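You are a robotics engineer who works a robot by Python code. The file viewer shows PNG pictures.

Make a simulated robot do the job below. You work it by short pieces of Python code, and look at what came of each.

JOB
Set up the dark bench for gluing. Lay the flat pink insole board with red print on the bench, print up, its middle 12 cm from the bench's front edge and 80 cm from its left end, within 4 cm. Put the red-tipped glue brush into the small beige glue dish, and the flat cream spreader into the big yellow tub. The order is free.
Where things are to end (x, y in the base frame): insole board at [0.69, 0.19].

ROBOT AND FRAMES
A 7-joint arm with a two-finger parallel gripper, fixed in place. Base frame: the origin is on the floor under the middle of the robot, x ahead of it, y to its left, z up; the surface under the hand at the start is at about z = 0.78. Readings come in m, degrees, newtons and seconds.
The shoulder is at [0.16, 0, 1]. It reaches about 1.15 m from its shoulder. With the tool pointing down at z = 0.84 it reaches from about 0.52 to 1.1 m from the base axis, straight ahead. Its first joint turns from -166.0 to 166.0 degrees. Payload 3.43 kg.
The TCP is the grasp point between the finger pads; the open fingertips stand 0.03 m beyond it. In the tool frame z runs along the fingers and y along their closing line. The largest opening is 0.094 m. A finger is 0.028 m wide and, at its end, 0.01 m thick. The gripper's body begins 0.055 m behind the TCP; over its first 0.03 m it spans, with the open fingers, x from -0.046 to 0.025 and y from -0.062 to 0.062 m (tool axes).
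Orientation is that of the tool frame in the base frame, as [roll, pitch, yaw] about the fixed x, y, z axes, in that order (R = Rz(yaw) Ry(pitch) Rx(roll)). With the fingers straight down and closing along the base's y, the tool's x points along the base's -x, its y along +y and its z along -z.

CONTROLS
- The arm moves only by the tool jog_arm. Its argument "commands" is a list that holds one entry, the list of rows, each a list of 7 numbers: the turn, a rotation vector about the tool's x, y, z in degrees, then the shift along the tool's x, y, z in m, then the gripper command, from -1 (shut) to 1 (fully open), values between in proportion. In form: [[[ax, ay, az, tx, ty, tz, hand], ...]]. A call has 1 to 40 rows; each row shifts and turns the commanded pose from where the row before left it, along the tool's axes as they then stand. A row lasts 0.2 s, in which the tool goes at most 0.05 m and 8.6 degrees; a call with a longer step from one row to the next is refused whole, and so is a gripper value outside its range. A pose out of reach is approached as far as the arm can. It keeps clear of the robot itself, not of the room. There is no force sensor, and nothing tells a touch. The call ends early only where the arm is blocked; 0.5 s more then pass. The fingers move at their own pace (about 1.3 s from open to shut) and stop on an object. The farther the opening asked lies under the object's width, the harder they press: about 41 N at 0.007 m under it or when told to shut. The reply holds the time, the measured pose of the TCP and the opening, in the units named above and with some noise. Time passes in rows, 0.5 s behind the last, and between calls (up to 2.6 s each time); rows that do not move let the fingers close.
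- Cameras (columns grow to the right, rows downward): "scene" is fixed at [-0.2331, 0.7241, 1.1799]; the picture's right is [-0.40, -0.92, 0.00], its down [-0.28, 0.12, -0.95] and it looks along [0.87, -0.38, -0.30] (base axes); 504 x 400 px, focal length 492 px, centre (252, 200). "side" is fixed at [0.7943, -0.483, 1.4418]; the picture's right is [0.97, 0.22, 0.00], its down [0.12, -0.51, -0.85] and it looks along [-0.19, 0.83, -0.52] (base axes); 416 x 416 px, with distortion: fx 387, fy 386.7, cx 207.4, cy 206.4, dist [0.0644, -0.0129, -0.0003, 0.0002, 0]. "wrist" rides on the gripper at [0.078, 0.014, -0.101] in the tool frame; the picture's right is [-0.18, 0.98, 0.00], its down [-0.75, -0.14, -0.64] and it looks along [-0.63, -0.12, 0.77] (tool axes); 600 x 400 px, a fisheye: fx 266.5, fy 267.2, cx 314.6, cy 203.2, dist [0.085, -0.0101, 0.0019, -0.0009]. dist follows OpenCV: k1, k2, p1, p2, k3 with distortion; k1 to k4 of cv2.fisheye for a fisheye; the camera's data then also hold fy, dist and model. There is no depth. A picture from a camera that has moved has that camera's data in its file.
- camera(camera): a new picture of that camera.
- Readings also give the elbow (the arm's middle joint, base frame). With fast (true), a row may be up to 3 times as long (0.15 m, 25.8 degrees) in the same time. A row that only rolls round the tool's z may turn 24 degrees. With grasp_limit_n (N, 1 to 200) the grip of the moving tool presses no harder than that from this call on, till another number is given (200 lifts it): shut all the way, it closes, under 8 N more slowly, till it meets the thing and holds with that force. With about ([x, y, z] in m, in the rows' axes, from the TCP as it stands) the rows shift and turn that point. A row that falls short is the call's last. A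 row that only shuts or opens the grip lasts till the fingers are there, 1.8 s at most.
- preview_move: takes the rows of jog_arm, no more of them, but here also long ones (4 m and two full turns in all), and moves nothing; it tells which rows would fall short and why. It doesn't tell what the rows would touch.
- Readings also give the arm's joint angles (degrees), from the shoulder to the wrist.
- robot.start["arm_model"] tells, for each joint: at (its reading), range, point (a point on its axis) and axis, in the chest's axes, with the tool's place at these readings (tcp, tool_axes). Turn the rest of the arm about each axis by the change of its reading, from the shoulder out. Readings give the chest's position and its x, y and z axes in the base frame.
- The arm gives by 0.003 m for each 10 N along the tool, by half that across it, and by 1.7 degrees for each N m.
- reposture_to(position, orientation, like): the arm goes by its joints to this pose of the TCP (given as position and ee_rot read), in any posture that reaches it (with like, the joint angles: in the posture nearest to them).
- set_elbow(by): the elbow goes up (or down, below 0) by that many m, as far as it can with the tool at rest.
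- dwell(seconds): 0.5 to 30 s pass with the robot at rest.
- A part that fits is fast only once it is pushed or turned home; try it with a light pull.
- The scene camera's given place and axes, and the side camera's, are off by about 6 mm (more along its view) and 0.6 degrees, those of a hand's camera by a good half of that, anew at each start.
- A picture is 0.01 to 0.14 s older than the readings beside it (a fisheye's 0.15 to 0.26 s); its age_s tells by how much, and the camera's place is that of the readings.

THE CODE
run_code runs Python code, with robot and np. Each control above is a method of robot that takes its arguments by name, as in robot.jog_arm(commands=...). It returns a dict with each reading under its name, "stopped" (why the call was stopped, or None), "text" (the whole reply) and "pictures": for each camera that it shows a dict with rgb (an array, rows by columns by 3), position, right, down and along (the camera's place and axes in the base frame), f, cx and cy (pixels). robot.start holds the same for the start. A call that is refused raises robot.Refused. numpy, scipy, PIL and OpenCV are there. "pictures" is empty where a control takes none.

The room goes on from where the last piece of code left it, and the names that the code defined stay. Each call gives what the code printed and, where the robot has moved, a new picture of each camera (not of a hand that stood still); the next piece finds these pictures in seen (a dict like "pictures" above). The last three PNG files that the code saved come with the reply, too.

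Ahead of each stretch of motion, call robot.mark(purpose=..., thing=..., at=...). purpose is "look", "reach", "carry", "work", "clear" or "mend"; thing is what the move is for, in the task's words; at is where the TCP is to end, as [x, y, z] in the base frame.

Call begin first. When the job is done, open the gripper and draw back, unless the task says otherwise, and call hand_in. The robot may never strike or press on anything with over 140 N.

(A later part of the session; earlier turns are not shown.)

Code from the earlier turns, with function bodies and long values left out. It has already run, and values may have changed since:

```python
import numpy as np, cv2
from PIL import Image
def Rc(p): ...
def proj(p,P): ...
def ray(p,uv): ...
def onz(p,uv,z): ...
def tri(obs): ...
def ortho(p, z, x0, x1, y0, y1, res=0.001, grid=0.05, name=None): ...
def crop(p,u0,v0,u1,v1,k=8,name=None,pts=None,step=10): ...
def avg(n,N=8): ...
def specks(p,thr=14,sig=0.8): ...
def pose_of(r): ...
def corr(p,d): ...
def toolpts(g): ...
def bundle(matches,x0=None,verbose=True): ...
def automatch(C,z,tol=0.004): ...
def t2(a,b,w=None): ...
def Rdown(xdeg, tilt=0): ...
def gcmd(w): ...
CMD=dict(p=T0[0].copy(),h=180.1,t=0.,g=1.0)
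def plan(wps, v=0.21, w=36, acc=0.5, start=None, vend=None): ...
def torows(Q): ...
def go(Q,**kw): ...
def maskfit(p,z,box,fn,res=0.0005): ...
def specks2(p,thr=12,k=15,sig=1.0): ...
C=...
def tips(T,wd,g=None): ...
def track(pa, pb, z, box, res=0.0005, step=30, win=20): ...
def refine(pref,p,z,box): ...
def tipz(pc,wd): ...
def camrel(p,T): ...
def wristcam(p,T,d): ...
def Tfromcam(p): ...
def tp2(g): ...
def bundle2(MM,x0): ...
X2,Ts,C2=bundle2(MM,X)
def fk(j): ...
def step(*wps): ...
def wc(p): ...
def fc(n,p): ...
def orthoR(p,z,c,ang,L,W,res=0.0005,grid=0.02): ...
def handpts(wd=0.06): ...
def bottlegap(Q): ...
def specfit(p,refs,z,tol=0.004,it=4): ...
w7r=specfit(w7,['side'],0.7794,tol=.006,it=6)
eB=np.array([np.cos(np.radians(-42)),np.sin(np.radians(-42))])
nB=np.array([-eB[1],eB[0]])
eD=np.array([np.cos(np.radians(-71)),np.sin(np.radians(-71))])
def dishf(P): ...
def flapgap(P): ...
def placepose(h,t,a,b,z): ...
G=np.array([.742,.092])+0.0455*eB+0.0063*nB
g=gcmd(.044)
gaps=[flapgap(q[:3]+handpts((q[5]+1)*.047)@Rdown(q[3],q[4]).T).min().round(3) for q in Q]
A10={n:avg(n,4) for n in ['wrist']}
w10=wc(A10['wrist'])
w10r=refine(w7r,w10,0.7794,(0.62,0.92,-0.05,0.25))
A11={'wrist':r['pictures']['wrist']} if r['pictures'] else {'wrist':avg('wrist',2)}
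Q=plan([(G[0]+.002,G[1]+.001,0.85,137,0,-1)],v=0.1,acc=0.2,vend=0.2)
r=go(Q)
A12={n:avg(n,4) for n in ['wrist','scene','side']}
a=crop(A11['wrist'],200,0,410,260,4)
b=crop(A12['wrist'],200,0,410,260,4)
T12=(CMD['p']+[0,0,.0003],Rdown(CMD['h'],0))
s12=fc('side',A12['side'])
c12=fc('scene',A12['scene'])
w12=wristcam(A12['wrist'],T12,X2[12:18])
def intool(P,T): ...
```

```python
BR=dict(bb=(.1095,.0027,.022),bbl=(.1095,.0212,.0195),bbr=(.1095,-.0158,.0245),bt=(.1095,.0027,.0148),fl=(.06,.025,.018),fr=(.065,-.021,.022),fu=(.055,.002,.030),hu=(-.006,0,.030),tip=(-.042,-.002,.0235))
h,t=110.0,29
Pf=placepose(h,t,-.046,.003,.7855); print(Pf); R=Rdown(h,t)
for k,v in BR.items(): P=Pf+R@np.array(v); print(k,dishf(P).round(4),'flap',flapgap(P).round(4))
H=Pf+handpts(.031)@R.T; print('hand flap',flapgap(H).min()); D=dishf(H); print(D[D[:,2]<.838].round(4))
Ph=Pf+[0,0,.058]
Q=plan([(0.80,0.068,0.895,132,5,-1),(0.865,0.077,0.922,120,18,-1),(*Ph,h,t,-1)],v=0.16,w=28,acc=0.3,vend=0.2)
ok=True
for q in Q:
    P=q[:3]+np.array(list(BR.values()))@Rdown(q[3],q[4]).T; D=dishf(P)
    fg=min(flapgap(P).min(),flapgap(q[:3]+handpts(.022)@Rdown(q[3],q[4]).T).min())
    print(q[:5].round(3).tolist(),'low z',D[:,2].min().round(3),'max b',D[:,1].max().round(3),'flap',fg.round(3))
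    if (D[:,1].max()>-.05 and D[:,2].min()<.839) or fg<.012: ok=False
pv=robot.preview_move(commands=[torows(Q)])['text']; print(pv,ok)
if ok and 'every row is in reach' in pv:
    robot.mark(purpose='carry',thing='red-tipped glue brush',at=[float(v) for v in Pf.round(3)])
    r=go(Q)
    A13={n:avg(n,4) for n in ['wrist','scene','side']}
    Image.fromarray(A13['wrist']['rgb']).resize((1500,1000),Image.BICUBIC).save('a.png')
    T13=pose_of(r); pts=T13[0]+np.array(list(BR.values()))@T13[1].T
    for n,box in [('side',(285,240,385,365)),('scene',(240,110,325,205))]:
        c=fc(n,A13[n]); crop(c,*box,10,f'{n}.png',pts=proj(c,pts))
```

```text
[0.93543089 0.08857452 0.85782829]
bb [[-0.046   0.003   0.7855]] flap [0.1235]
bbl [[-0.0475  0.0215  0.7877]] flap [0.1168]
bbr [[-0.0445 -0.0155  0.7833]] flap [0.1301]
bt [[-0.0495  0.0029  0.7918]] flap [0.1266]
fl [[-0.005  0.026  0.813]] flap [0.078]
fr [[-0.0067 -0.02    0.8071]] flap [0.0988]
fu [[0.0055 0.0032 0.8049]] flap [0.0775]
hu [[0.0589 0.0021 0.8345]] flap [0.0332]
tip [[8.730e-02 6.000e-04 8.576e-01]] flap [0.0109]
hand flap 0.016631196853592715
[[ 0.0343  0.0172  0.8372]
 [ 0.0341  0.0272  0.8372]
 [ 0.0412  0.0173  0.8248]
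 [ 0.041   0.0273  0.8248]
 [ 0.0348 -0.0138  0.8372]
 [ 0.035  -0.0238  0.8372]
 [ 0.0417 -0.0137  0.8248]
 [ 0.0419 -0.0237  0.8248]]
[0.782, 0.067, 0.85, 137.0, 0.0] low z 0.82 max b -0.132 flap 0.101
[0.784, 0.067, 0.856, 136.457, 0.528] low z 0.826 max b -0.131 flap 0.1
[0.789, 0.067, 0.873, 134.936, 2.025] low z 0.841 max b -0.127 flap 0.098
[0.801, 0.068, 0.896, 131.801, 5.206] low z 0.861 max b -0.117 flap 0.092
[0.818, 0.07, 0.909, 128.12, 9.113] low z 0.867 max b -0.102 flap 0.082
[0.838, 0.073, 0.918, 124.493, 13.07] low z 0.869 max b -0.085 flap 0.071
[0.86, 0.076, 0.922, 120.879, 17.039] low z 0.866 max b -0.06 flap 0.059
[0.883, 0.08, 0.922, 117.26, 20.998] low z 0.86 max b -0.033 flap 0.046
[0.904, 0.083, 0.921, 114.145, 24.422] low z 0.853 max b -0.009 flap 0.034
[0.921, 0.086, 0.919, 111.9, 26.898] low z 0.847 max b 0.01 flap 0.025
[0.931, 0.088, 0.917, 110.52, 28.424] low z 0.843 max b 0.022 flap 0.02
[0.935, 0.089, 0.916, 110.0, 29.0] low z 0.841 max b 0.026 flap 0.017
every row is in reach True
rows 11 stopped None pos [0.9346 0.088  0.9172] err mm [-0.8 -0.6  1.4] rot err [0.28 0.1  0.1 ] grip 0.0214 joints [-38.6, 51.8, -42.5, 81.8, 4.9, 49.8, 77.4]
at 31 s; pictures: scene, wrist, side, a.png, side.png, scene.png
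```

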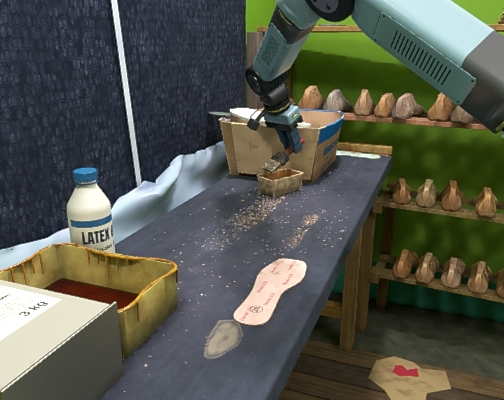

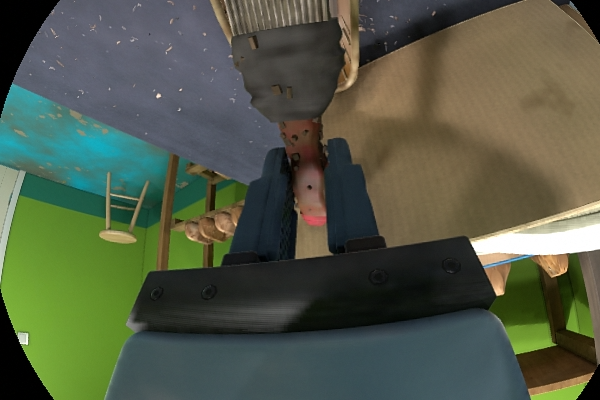

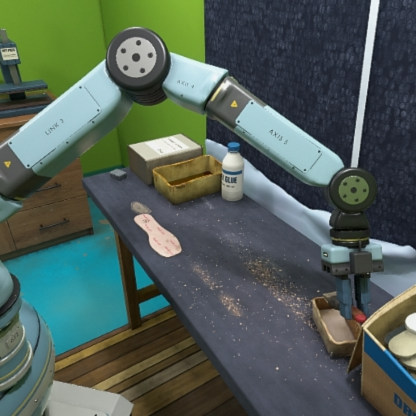

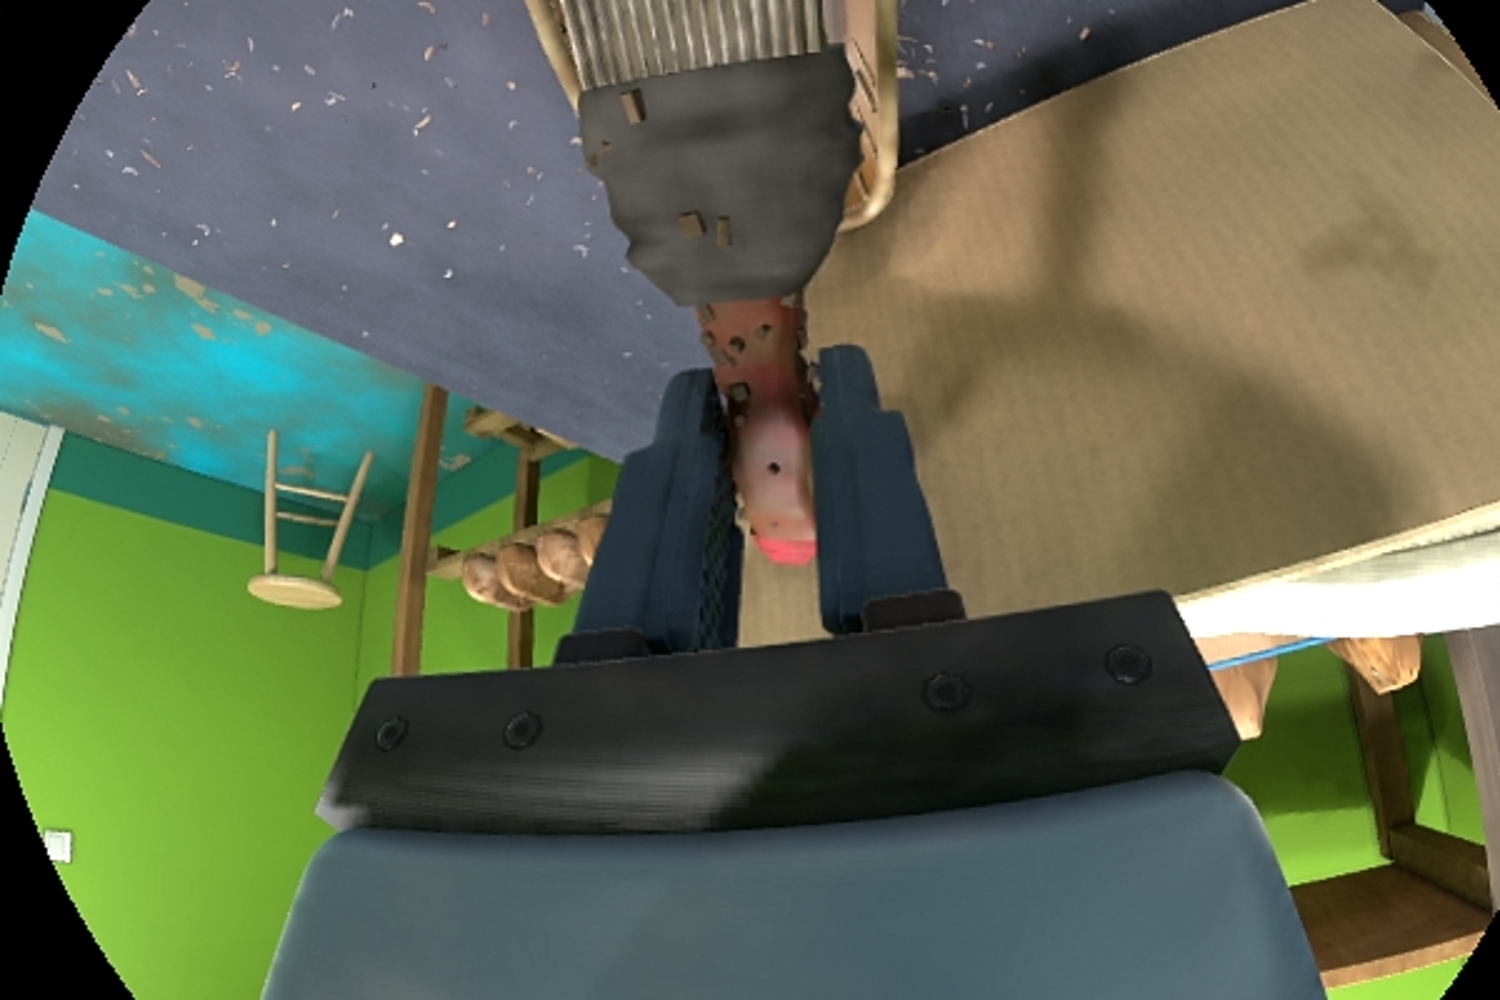

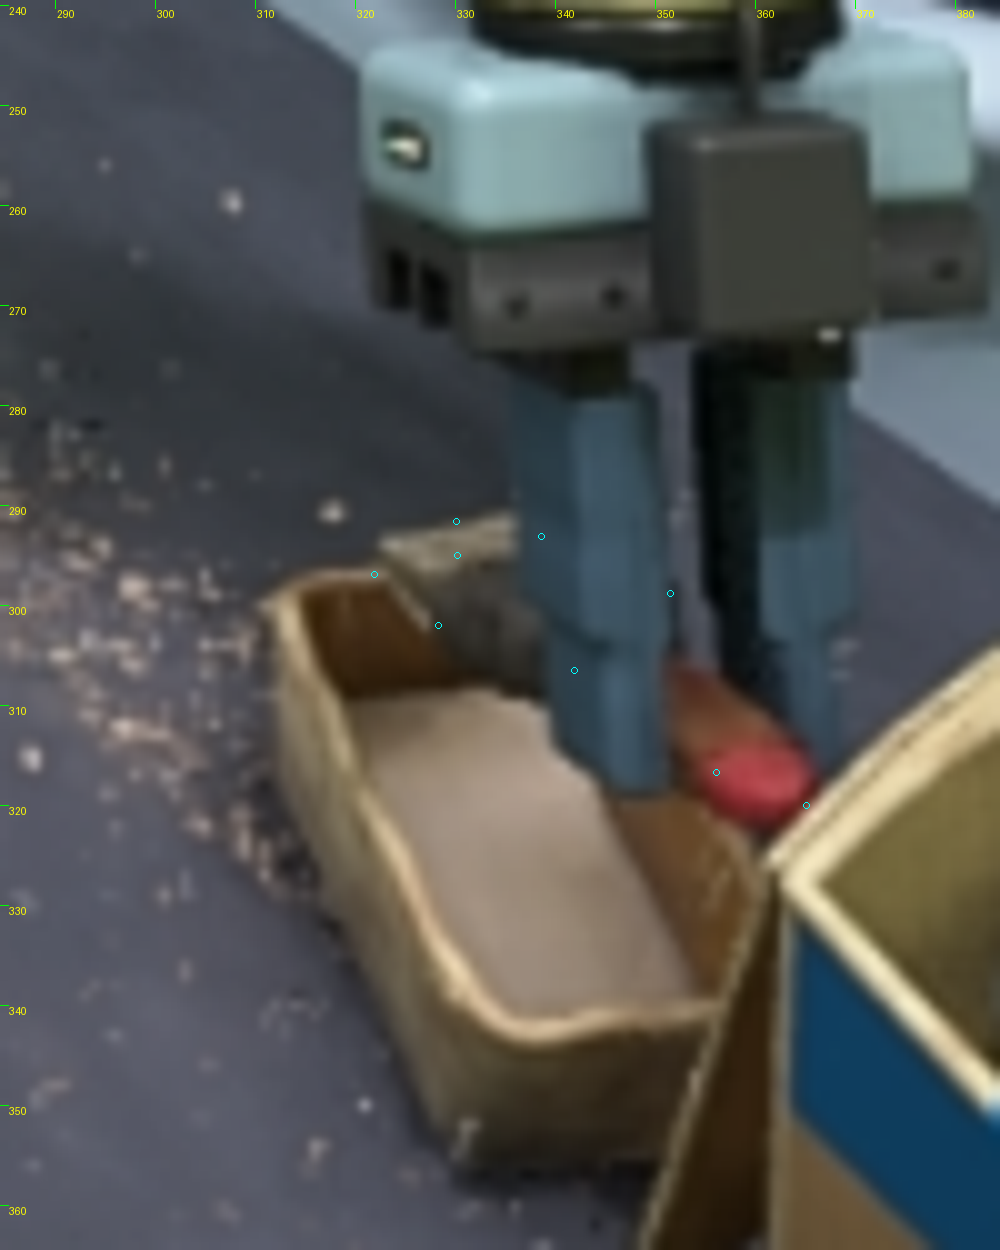

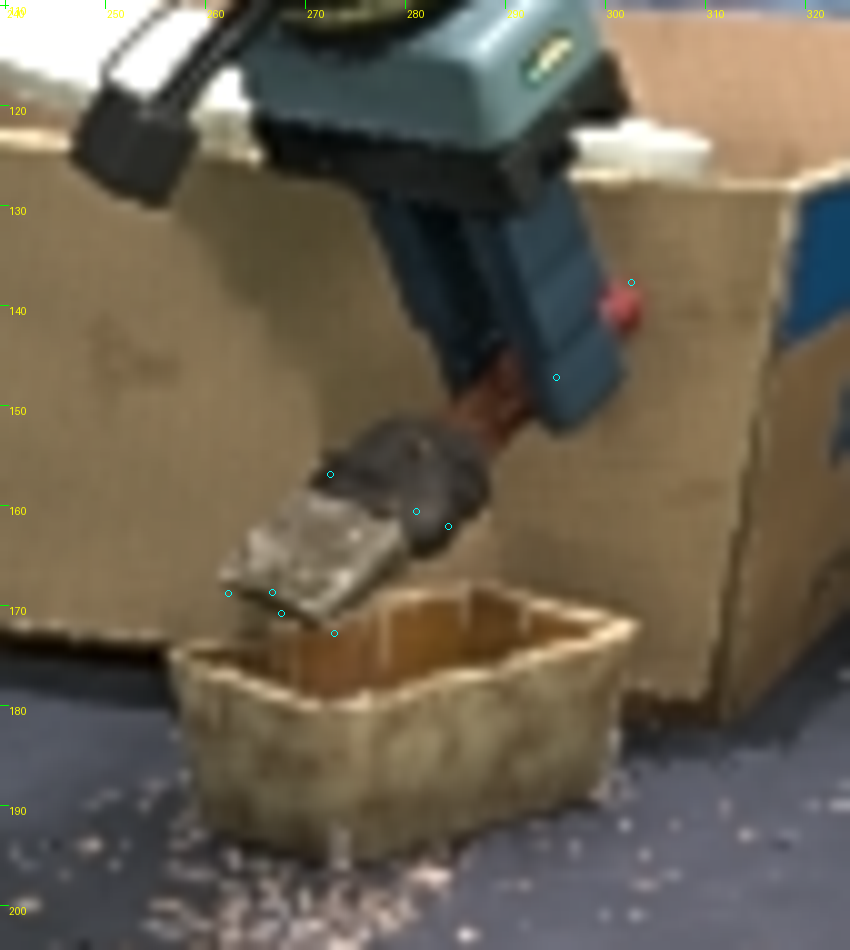

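```python
s13=fc('side',A13['side']); c13=fc('scene',A13['scene'])
P,rs=tri([(c13,np.array((271,171.))),(s13,np.array((322.3,294.)))]); Dn=dishf(P)[0]; print(Dn.round(4),rs)
P,rs=tri([(c13,np.array((261.3,167.3))),(s13,np.array((338,290.3)))]); print(dishf(P).round(4),rs)
da=float(np.clip(-0.0485-Dn[0],-.002,.004)); print(da)
Pf2=Pf+np.r_[da*eD,-0.002]
if -.056<Dn[0]<-.04 and -.022<Dn[1]<-.008:
    robot.mark(purpose='carry',thing='red-tipped glue brush',at=[float(v) for v in Pf2.round(3)])
    Q=plan([(*(Pf2+[0,0,.045]),h,t,-1),(*Pf2,h,t,-1)],v=0.08,acc=0.25,vend=0.08)
    r=go(Q)
    A14={n:avg(n,4) for n in ['wrist','scene','side']}
    Image.fromarray(A14['wrist']['rgb']).resize((1500,1000),Image.BICUBIC).save('a.png')
    for n,box in [('side',(285,260,385,365)),('scene',(240,125,325,205))]:
        crop(A14[n],*box,10,f'{n}.png')
```

```text
[-0.049  -0.0143  0.848 ] [array([0.2, 0.2]), array([ 0.2, -0.3])]
[[-0.0517  0.02    0.8523]] [array([0.1, 0.1]), array([ 0.1, -0.1])]
0.0004811482142552184
rows 7 stopped None pos [0.9351 0.0875 0.8573] err mm [-0.5 -0.6  1.5] rot err [0.28 0.1  0.1 ] grip 0.0215 joints [-37.8, 55.7, -41.0, 82.9, 6.2, 45.2, 78.6]
at 33 s; pictures: scene, wrist, side, a.png, side.png, scene.png
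```

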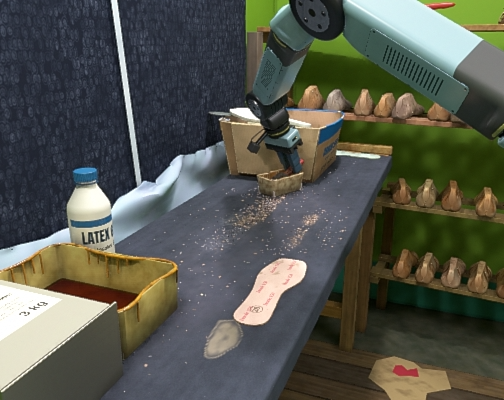

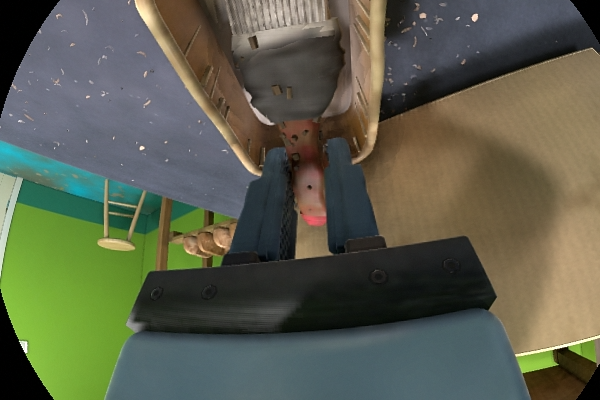

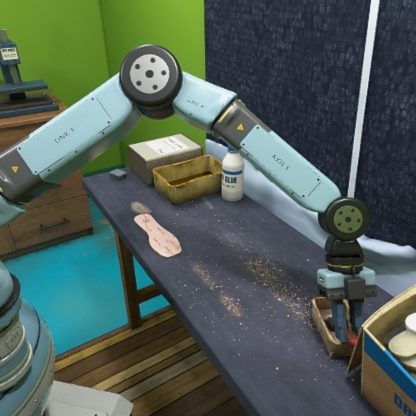

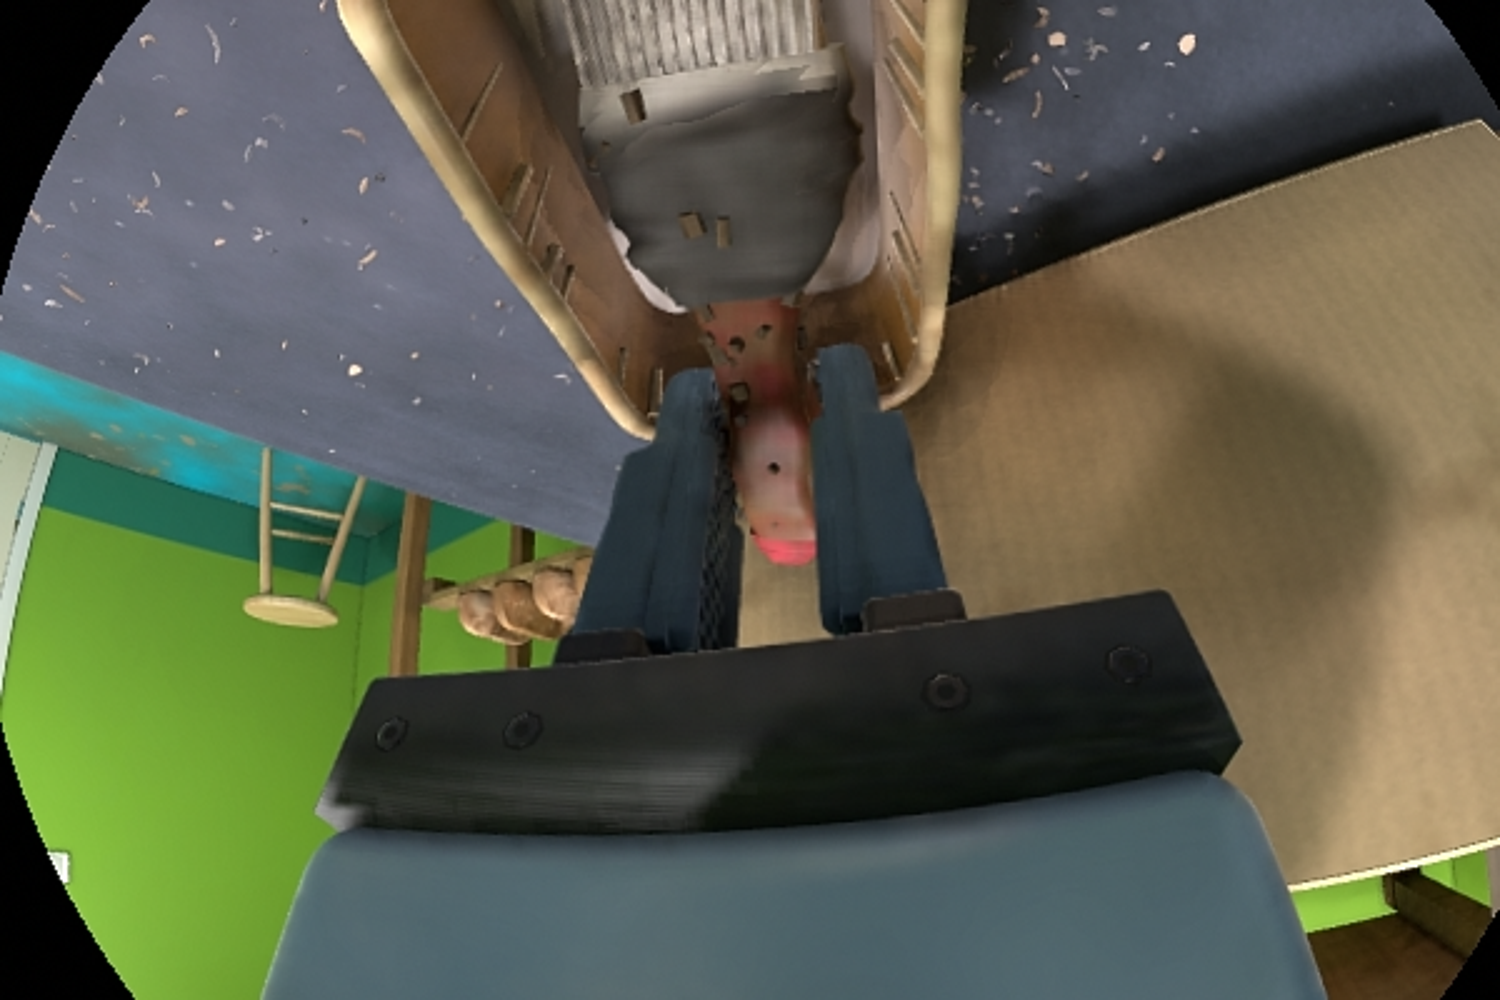

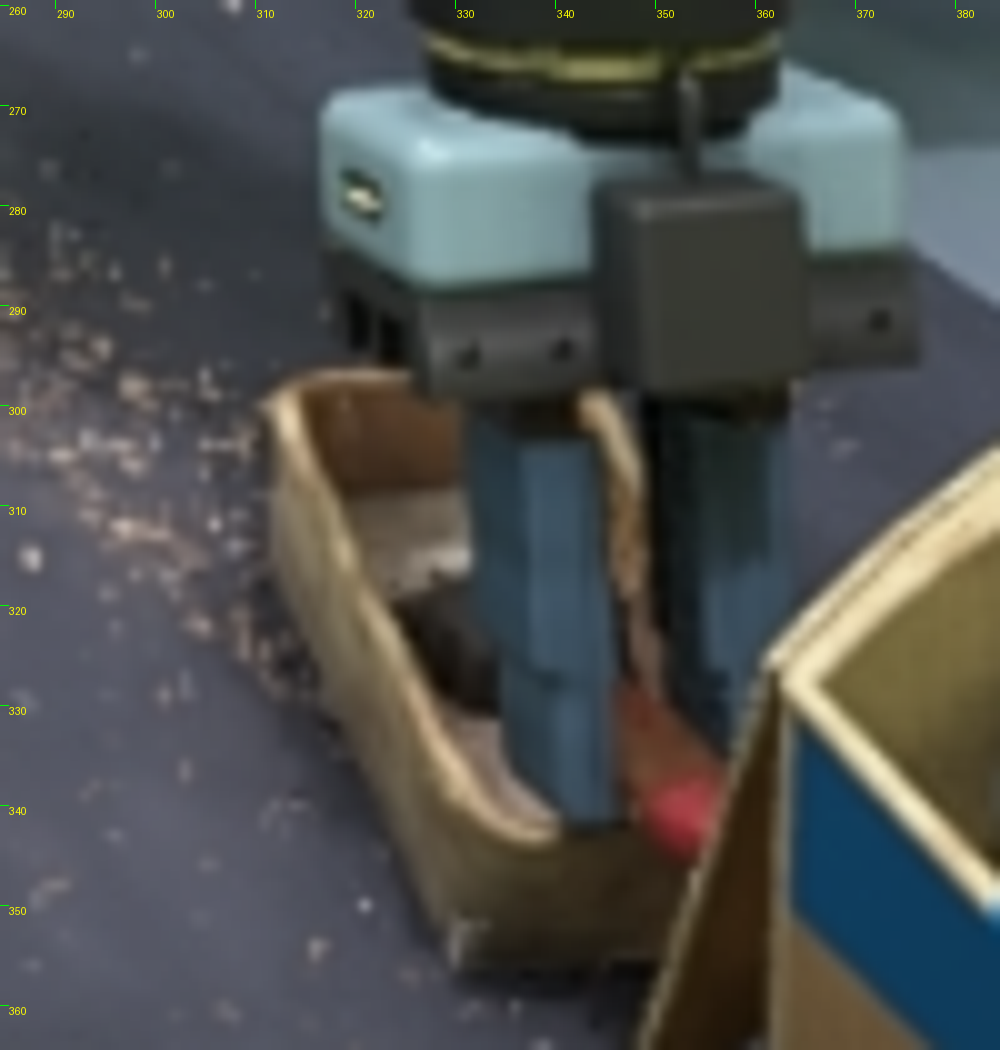

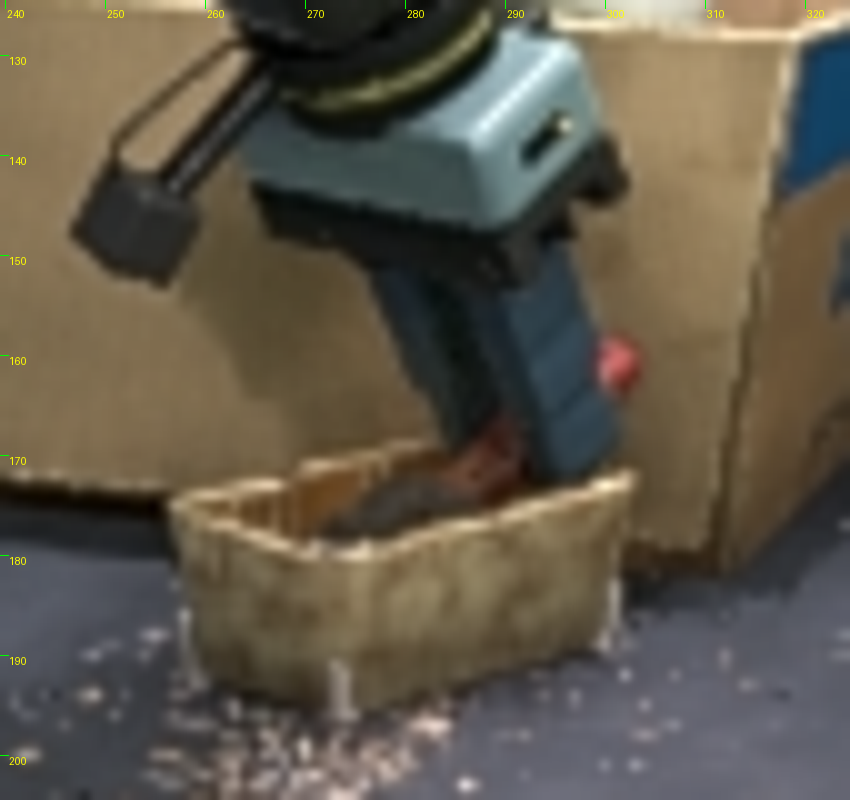

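```python
R=Rdown(h,t); g=gcmd(.031)
Pr=Pf2-0.055*R[:,2]; Pr2=Pr+[-.022,.014,.012]
robot.mark(purpose='clear',thing='red-tipped glue brush',at=[float(v) for v in Pr2.round(3)])
Qa=step((*Pf2,h,t,g))
st=dict(CMD); st['g']=g
Qb=plan([(*(Pf2-0.04*R[:,2]),h,t,g),(*Pr2,h+2,t-2,gcmd(.036))],v=0.14,acc=0.3,vend=0.5,start=st)
print([flapgap(q[:3]+handpts(.031)@Rdown(q[3],q[4]).T).min().round(3) for q in Qb])
r=go(np.vstack([Qa,Qb[1:]]))
A15={n:avg(n,4) for n in ['wrist','scene','side']}
Image.fromarray(A15['wrist']['rgb']).resize((1500,1000),Image.BICUBIC).save('a.png')
for n,box in [('side',(285,260,385,365)),('scene',(240,125,325,205))]:
    crop(A15[n],*box,10,f'{n}.png')
```

```text
[np.float64(0.016), np.float64(0.018), np.float64(0.027), np.float64(0.043), np.float64(0.064), np.float64(0.073)]
rows 6 stopped None pos [0.9039 0.1281 0.9171] err mm [-0.6  0.9  1.2] rot err [-0.13  0.05 -0.25] grip 0.0357 joints [-42.5, 49.3, -42.0, 85.9, 4.9, 49.0, 78.5]
at 35 s; pictures: scene, wrist, side, a.png, side.png, scene.png
```

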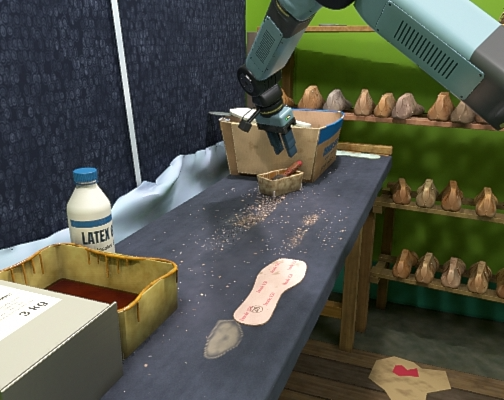

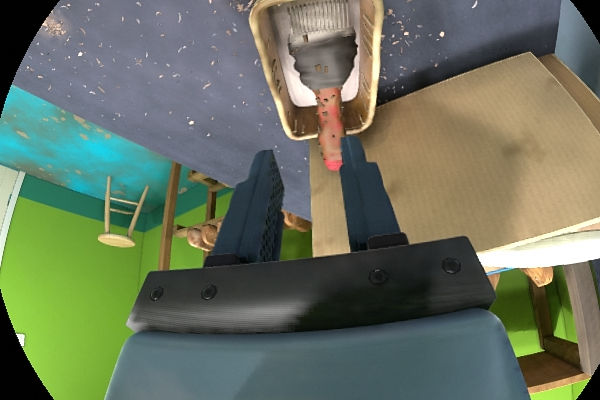

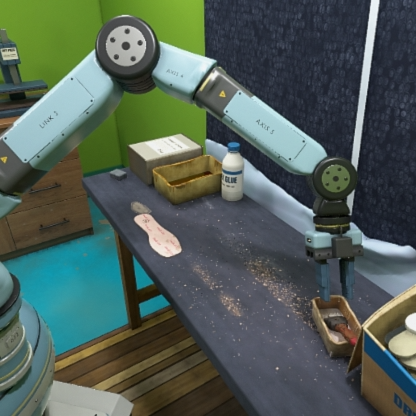

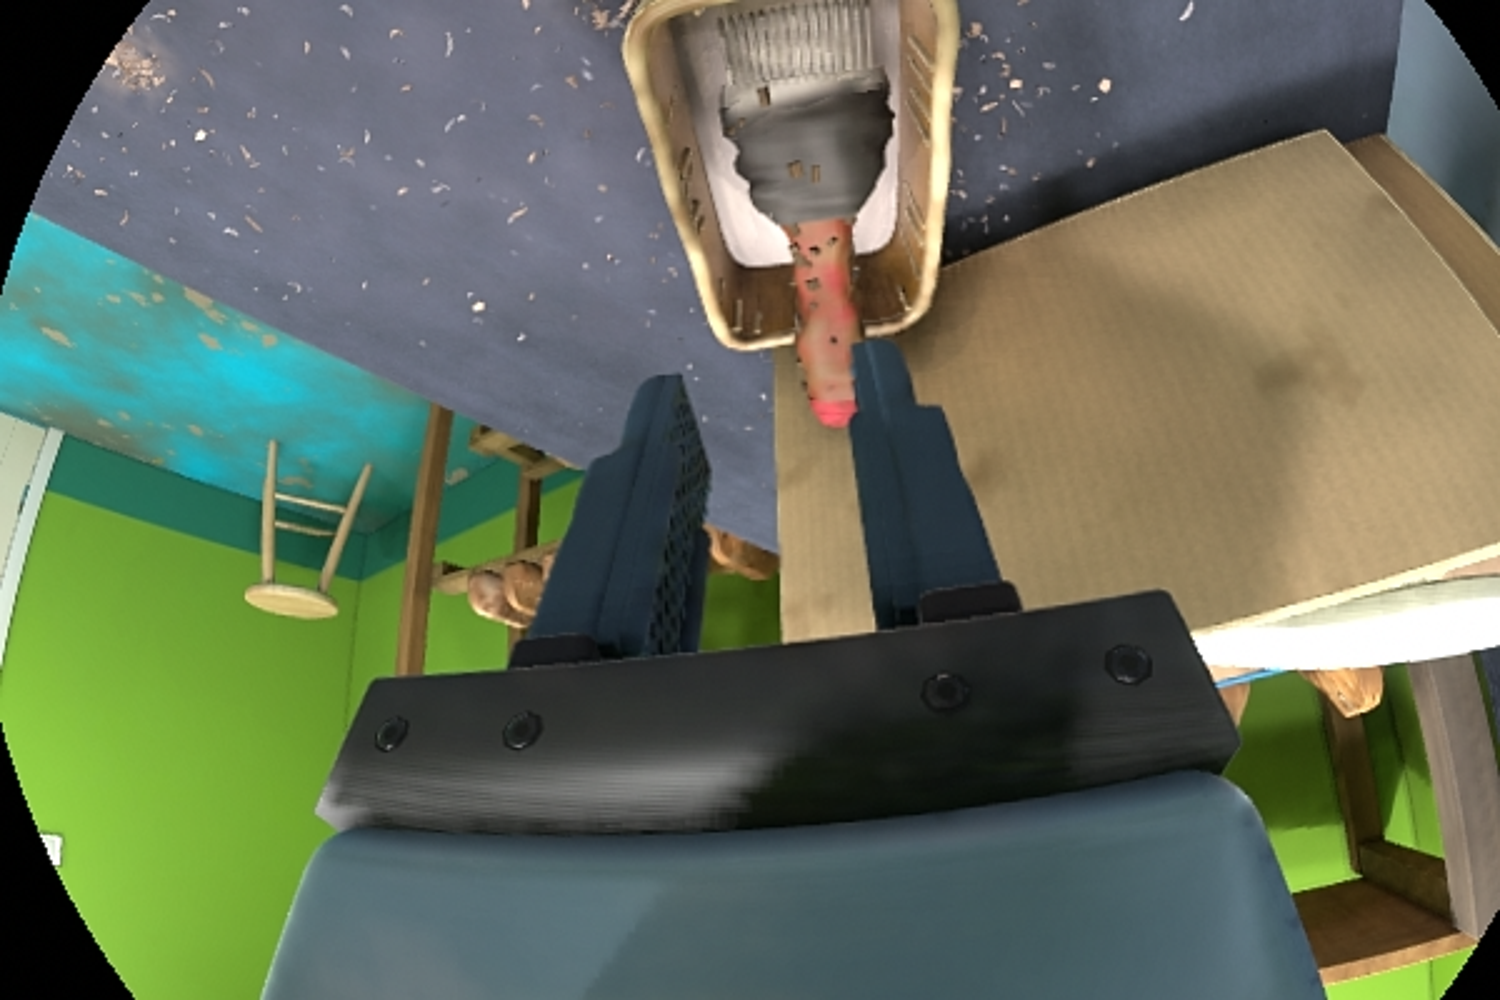

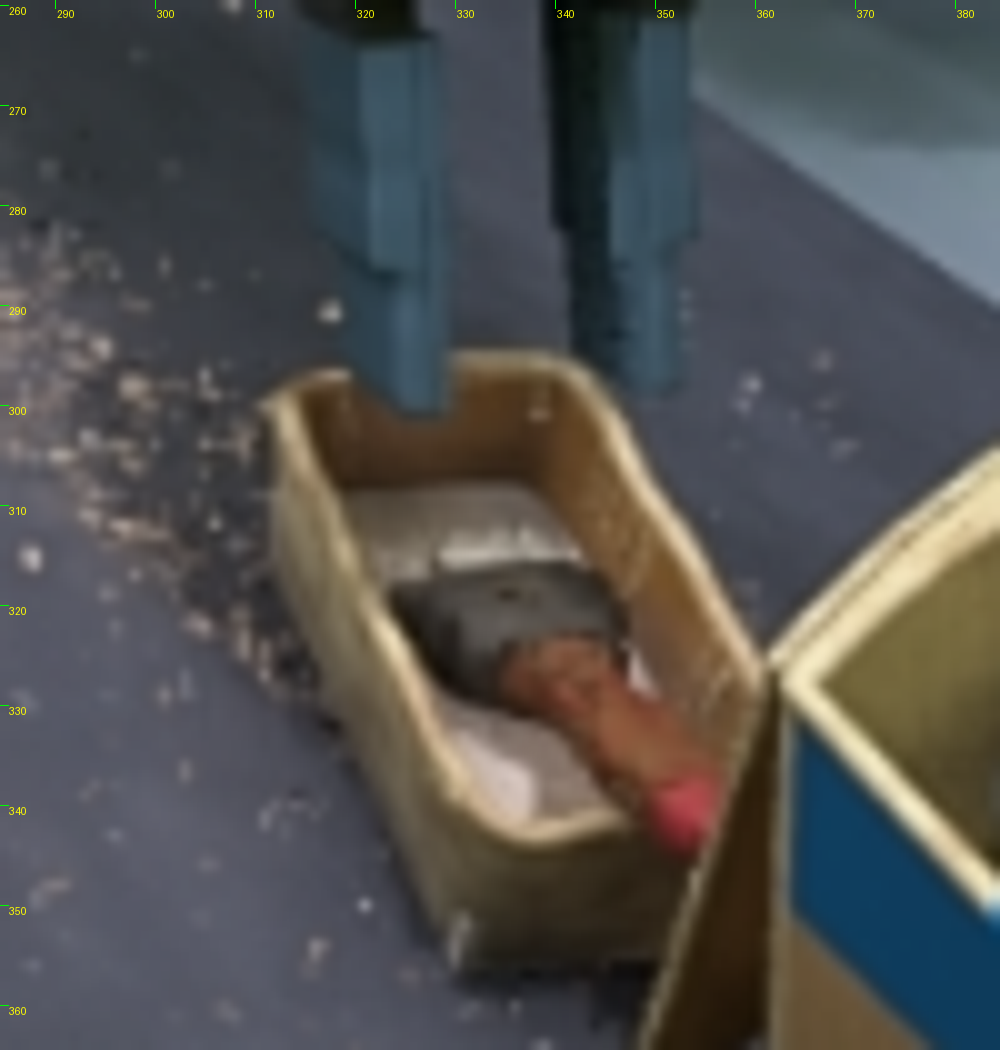

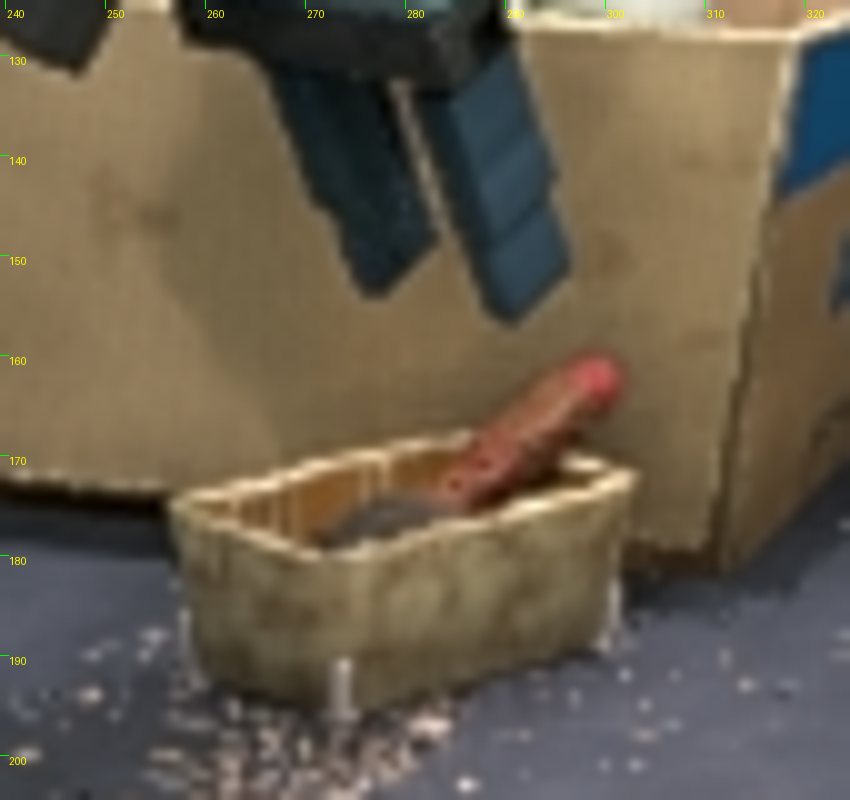

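```python
fits=[maskfit(C[n],0.7826,(0.32,0.55,0.27,0.495),lambda im:(im[...,0]>172)) for n in ('side','scene')]
cI=np.mean([f[0] for f in fits],0); eI=np.mean([f[1] for f in fits],0); nI=np.array([-eI[1],eI[0]])
Image.fromarray(np.vstack([orthoR(C[n],0.7826,cI,-45.7,.14,.09,res=0.00025,grid=0.01) for n in ('scene','wrist')])).save('a.png')
# bench edges
fl=onz(C['side'],(82.3,178.7),0.7796); print('front-left corner',fl)
e1=onz(C['wrist'],(245,90),.7796); e2=onz(w7r,(175,70),.7796); print(e1,e2)
u=(e2-e1)[:2]/np.linalg.norm((e2-e1)[:2]); n_=np.array([-u[1],u[0]]); T=np.array([.69,.19])
print('edge dir',np.degrees(np.arctan2(u[1],u[0])),'target from front',(T-e1[:2])@n_,'from left',(T-fl[:2])@u)
```

```text
centroid [0.4395 0.3833] angle -45.9 along -0.1268 0.1109
[(np.float64(-0.12), np.float64(-23.0), np.float64(19.8)), (np.float64(-0.1), np.float64(-29.0), np.float64(25.5)), (np.float64(-0.08), np.float64(-28.0), np.float64(24.7)), (np.float64(-0.06), np.float64(-25.9), np.float64(25.0)), (np.float64(-0.04), np.float64(-23.5), np.float64(26.1)), (np.float64(-0.02), np.float64(-22.8), np.float64(28.9)), (np.float64(0.0), np.float64(-27.7), np.float64(33.4)), (np.float64(0.02), np.float64(-35.2), np.float64(37.3)), (np.float64(0.04), np.float64(-38.8), np.float64(38.7)), (np.float64(0.06), np.float64(-38.5), np.float64(36.8)), (np.float64(0.08), np.float64(-34.6), np.float64(32.2)), (np.float64(0.1), np.float64(-29.0), np.float64(26.9))]
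centroid [0.4386 0.3844] angle -45.8 along -0.1278 0.1128
[(np.float64(-0.12), np.float64(-24.4), np.float64(20.5)), (np.float64(-0.1), np.float64(-29.4), np.float64(26.5)), (np.float64(-0.08), np.float64(-28.1), np.float64(25.7)), (np.float64(-0.06), np.float64(-26.4), np.float64(25.7)), (np.float64(-0.04), np.float64(-24.0), np.float64(26.7)), (np.float64(-0.02), np.float64(-23.3), np.float64(29.1)), (np.float64(0.0), np.float64(-29.0), np.float64(33.3)), (np.float64(0.02), np.float64(-36.1), np.float64(38.2)), (np.float64(0.04), np.float64(-39.4), np.float64(39.2)), (np.float64(0.06), np.float64(-38.7), np.float64(37.3)), (np.float64(0.08), np.float64(-34.9), np.float64(32.6)), (np.float64(0.1), np.float64(-29.3), np.float64(26.6))]
front-left corner [0.05064874 0.66318288 0.7796    ]
[0.25118517 0.4614514  0.7796    ] [0.65162465 0.06513142 0.7796    ]
edge dir -44.70376455259809 target from front 0.11574555842113726 from left 0.7872774206426782
at 35 s; pictures: a.png
```

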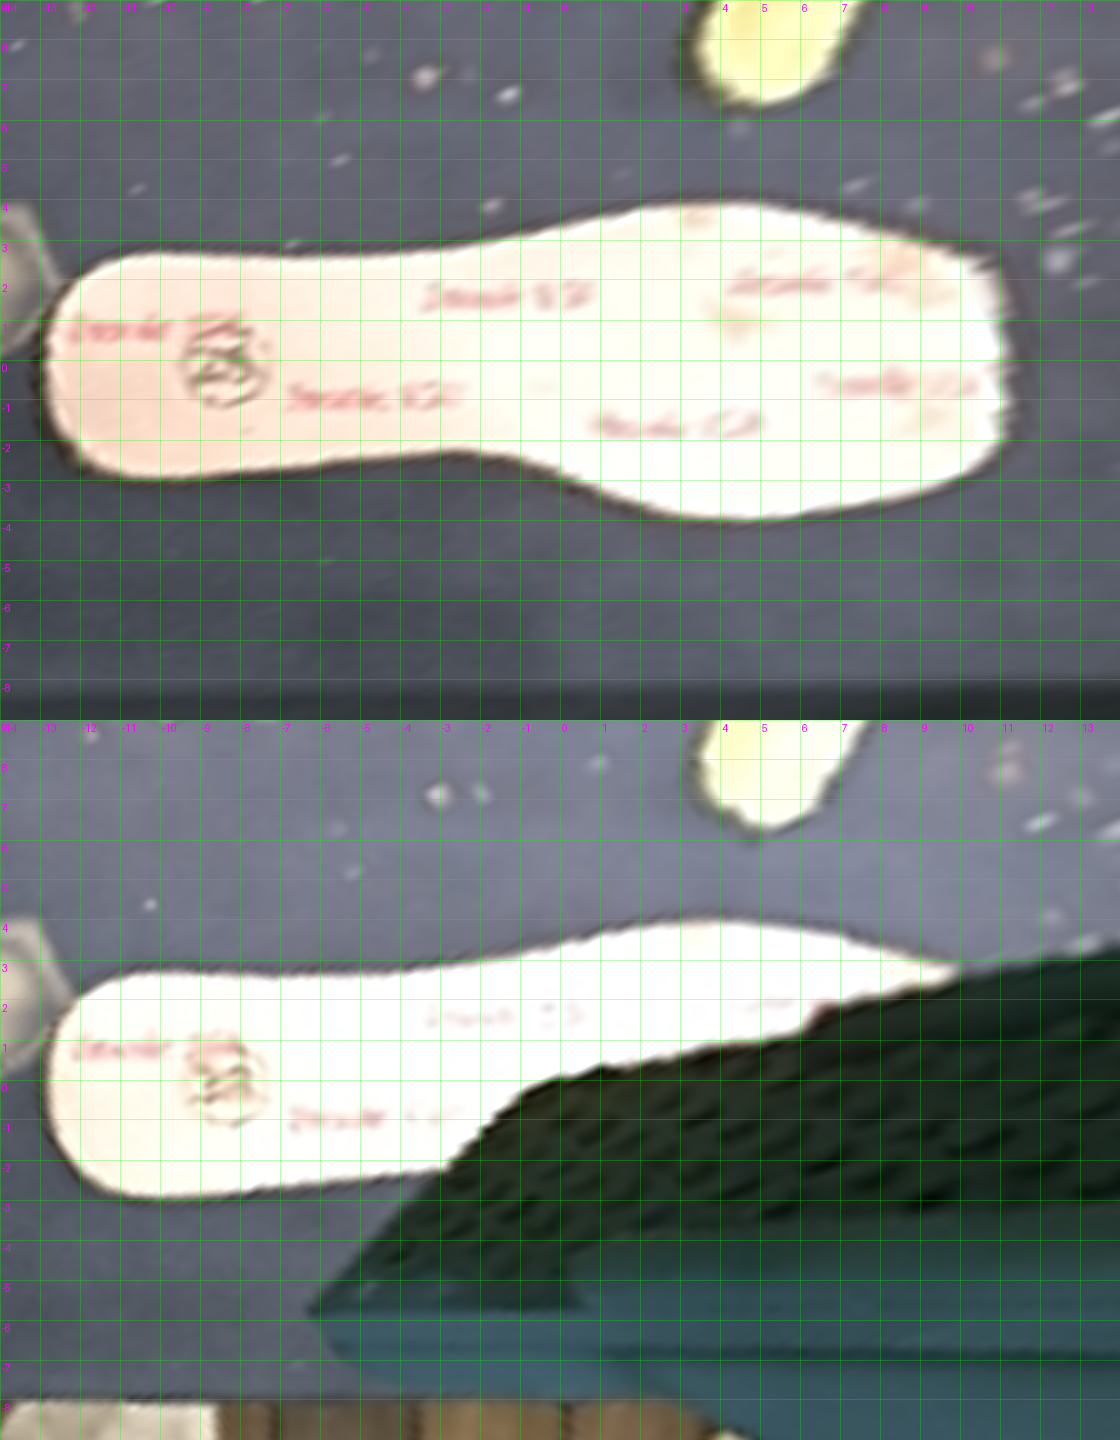

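```python
GI=cI-0.039*eI+0.0017*nI; print(GI)
g=gcmd(.076)
Q=plan([(0.70,0.245,0.915,125,13,gcmd(.06)),(0.47,0.381,0.875,137,1.5,g),(GI[0]+.002,GI[1]-.001,0.832,138.5,0,g),(GI[0],GI[1],0.809,138.5,0,g)],v=0.22,w=36,acc=0.5,vend=0.14)
print(Q.round(3).tolist())
pv=robot.preview_move(commands=[torows(Q)])['text']; print(pv)
if 'every row is in reach' in pv:
    robot.mark(purpose='reach',thing='pink insole board',at=[float(GI[0]),float(GI[1]),0.81])
    r=go(Q)
    A16={n:avg(n,4) for n in ['wrist','scene','side']}
    Image.fromarray(A16['wrist']['rgb']).resize((1500,1000),Image.BICUBIC).save('a.png')
    crop(A16['scene'],210,235,320,335,9,'b.png')
```

```text
[0.41311316 0.41302421]
[[0.904, 0.127, 0.916, 112.0, 27.0, -0.234], [0.894, 0.133, 0.916, 112.688, 26.232, -0.204], [0.868, 0.148, 0.916, 114.488, 24.23, -0.128], [0.831, 0.169, 0.916, 116.95, 21.518, -0.025], [0.793, 0.191, 0.916, 119.351, 18.911, 0.071], [0.756, 0.212, 0.915, 121.671, 16.44, 0.16], [0.719, 0.234, 0.915, 123.901, 14.119, 0.24], [0.682, 0.256, 0.915, 126.053, 11.947, 0.311], [0.645, 0.278, 0.912, 128.213, 9.837, 0.384], [0.608, 0.299, 0.908, 130.342, 7.803, 0.454], [0.571, 0.321, 0.902, 132.379, 5.882, 0.518], [0.535, 0.343, 0.894, 134.261, 4.114, 0.571], [0.501, 0.363, 0.885, 135.845, 2.618, 0.606], [0.471, 0.381, 0.875, 136.981, 1.519, 0.617], [0.446, 0.395, 0.864, 137.731, 0.772, 0.617], [0.427, 0.405, 0.851, 138.235, 0.267, 0.617], [0.416, 0.411, 0.836, 138.488, 0.012, 0.617], [0.414, 0.413, 0.822, 138.5, 0.0, 0.617], [0.413, 0.413, 0.813, 138.5, 0.0, 0.617], [0.413, 0.413, 0.809, 138.5, 0.0, 0.617]]
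every row is in reach
rows 19 stopped None pos [0.4125 0.4124 0.8112] err mm [-0.6 -0.6  2.2] rot err [-0.2  -0.22 -0.2 ] grip 0.0753 joints [-72.6, 30.5, -16.3, 129.0, 20.7, 23.0, 80.8]
at 39 s; pictures: scene, wrist, side, a.png, b.png
```

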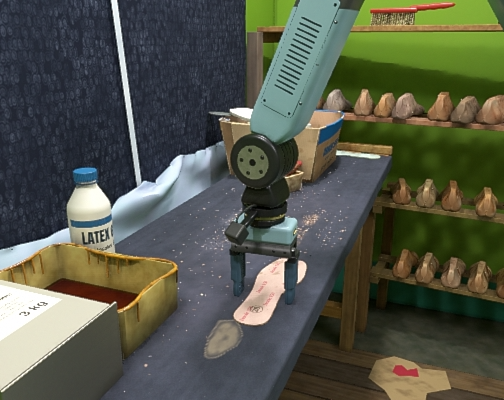

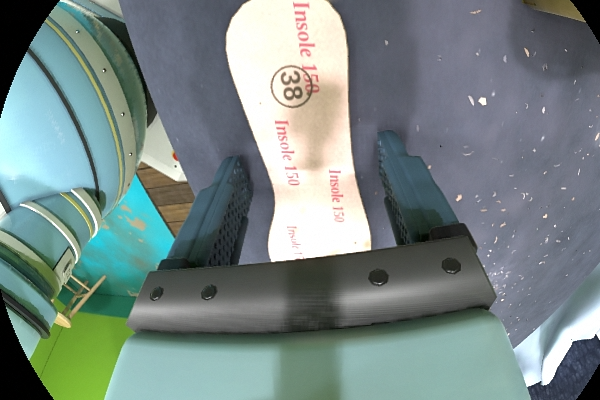

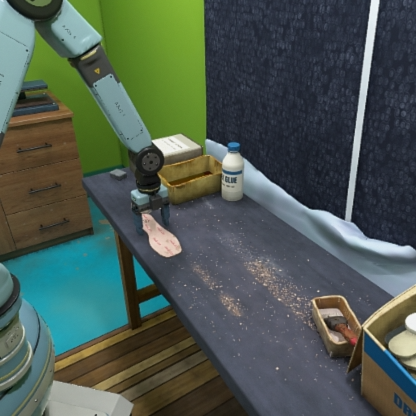

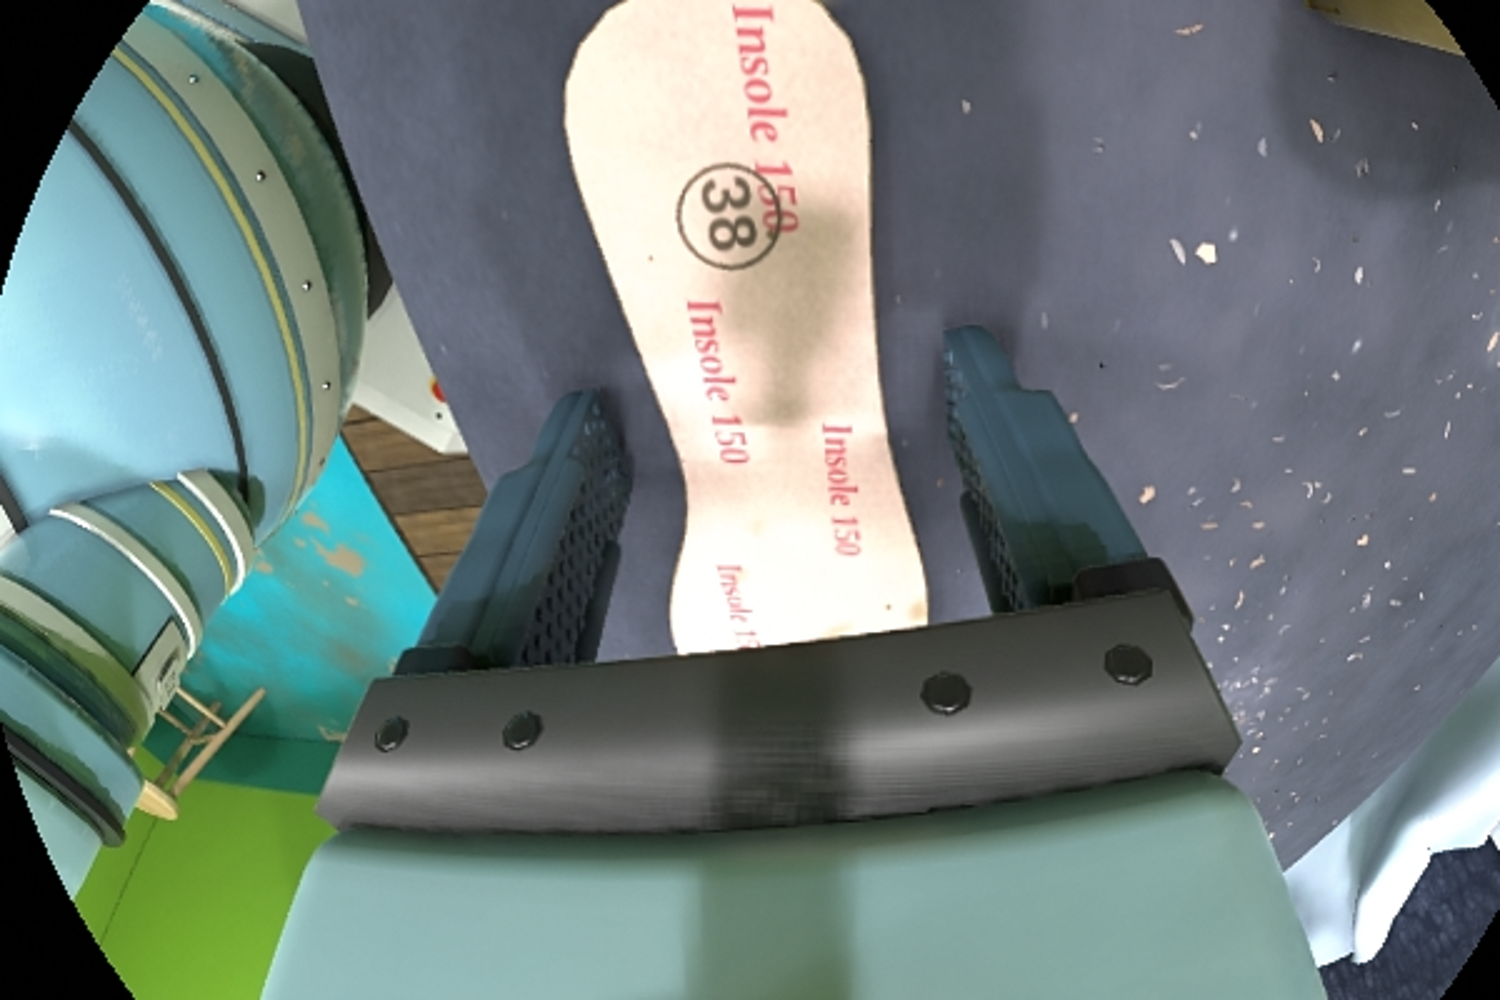

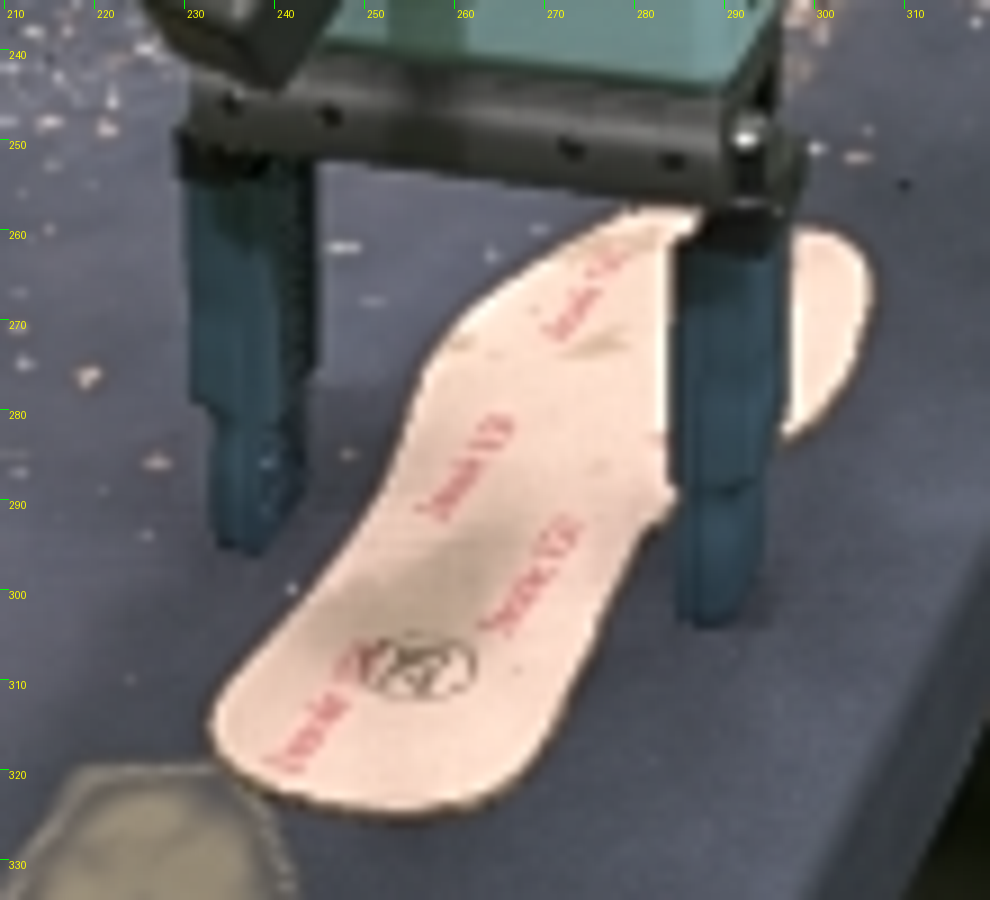

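```python
r=go(step((GI[0],GI[1],0.8083,138.5,0,g),(GI[0],GI[1],0.8083,138.5,0,-1)),grasp_limit_n=22)
A17={n:avg(n,3) for n in ['wrist','scene']}
crop(A17['wrist'],200,0,410,270,4,'a.png'); crop(A17['scene'],210,235,320,335,9,'b.png')
```

```text
rows 2 stopped None pos [0.4127 0.4127 0.8111] err mm [-0.4 -0.3  2.8] rot err [ 0.  -0.  -0.1] grip 0.0534 joints [-72.2, 30.5, -15.9, 129.1, 20.9, 22.8, 80.5]
at 40 s; pictures: scene, wrist, side, a.png, b.png
```

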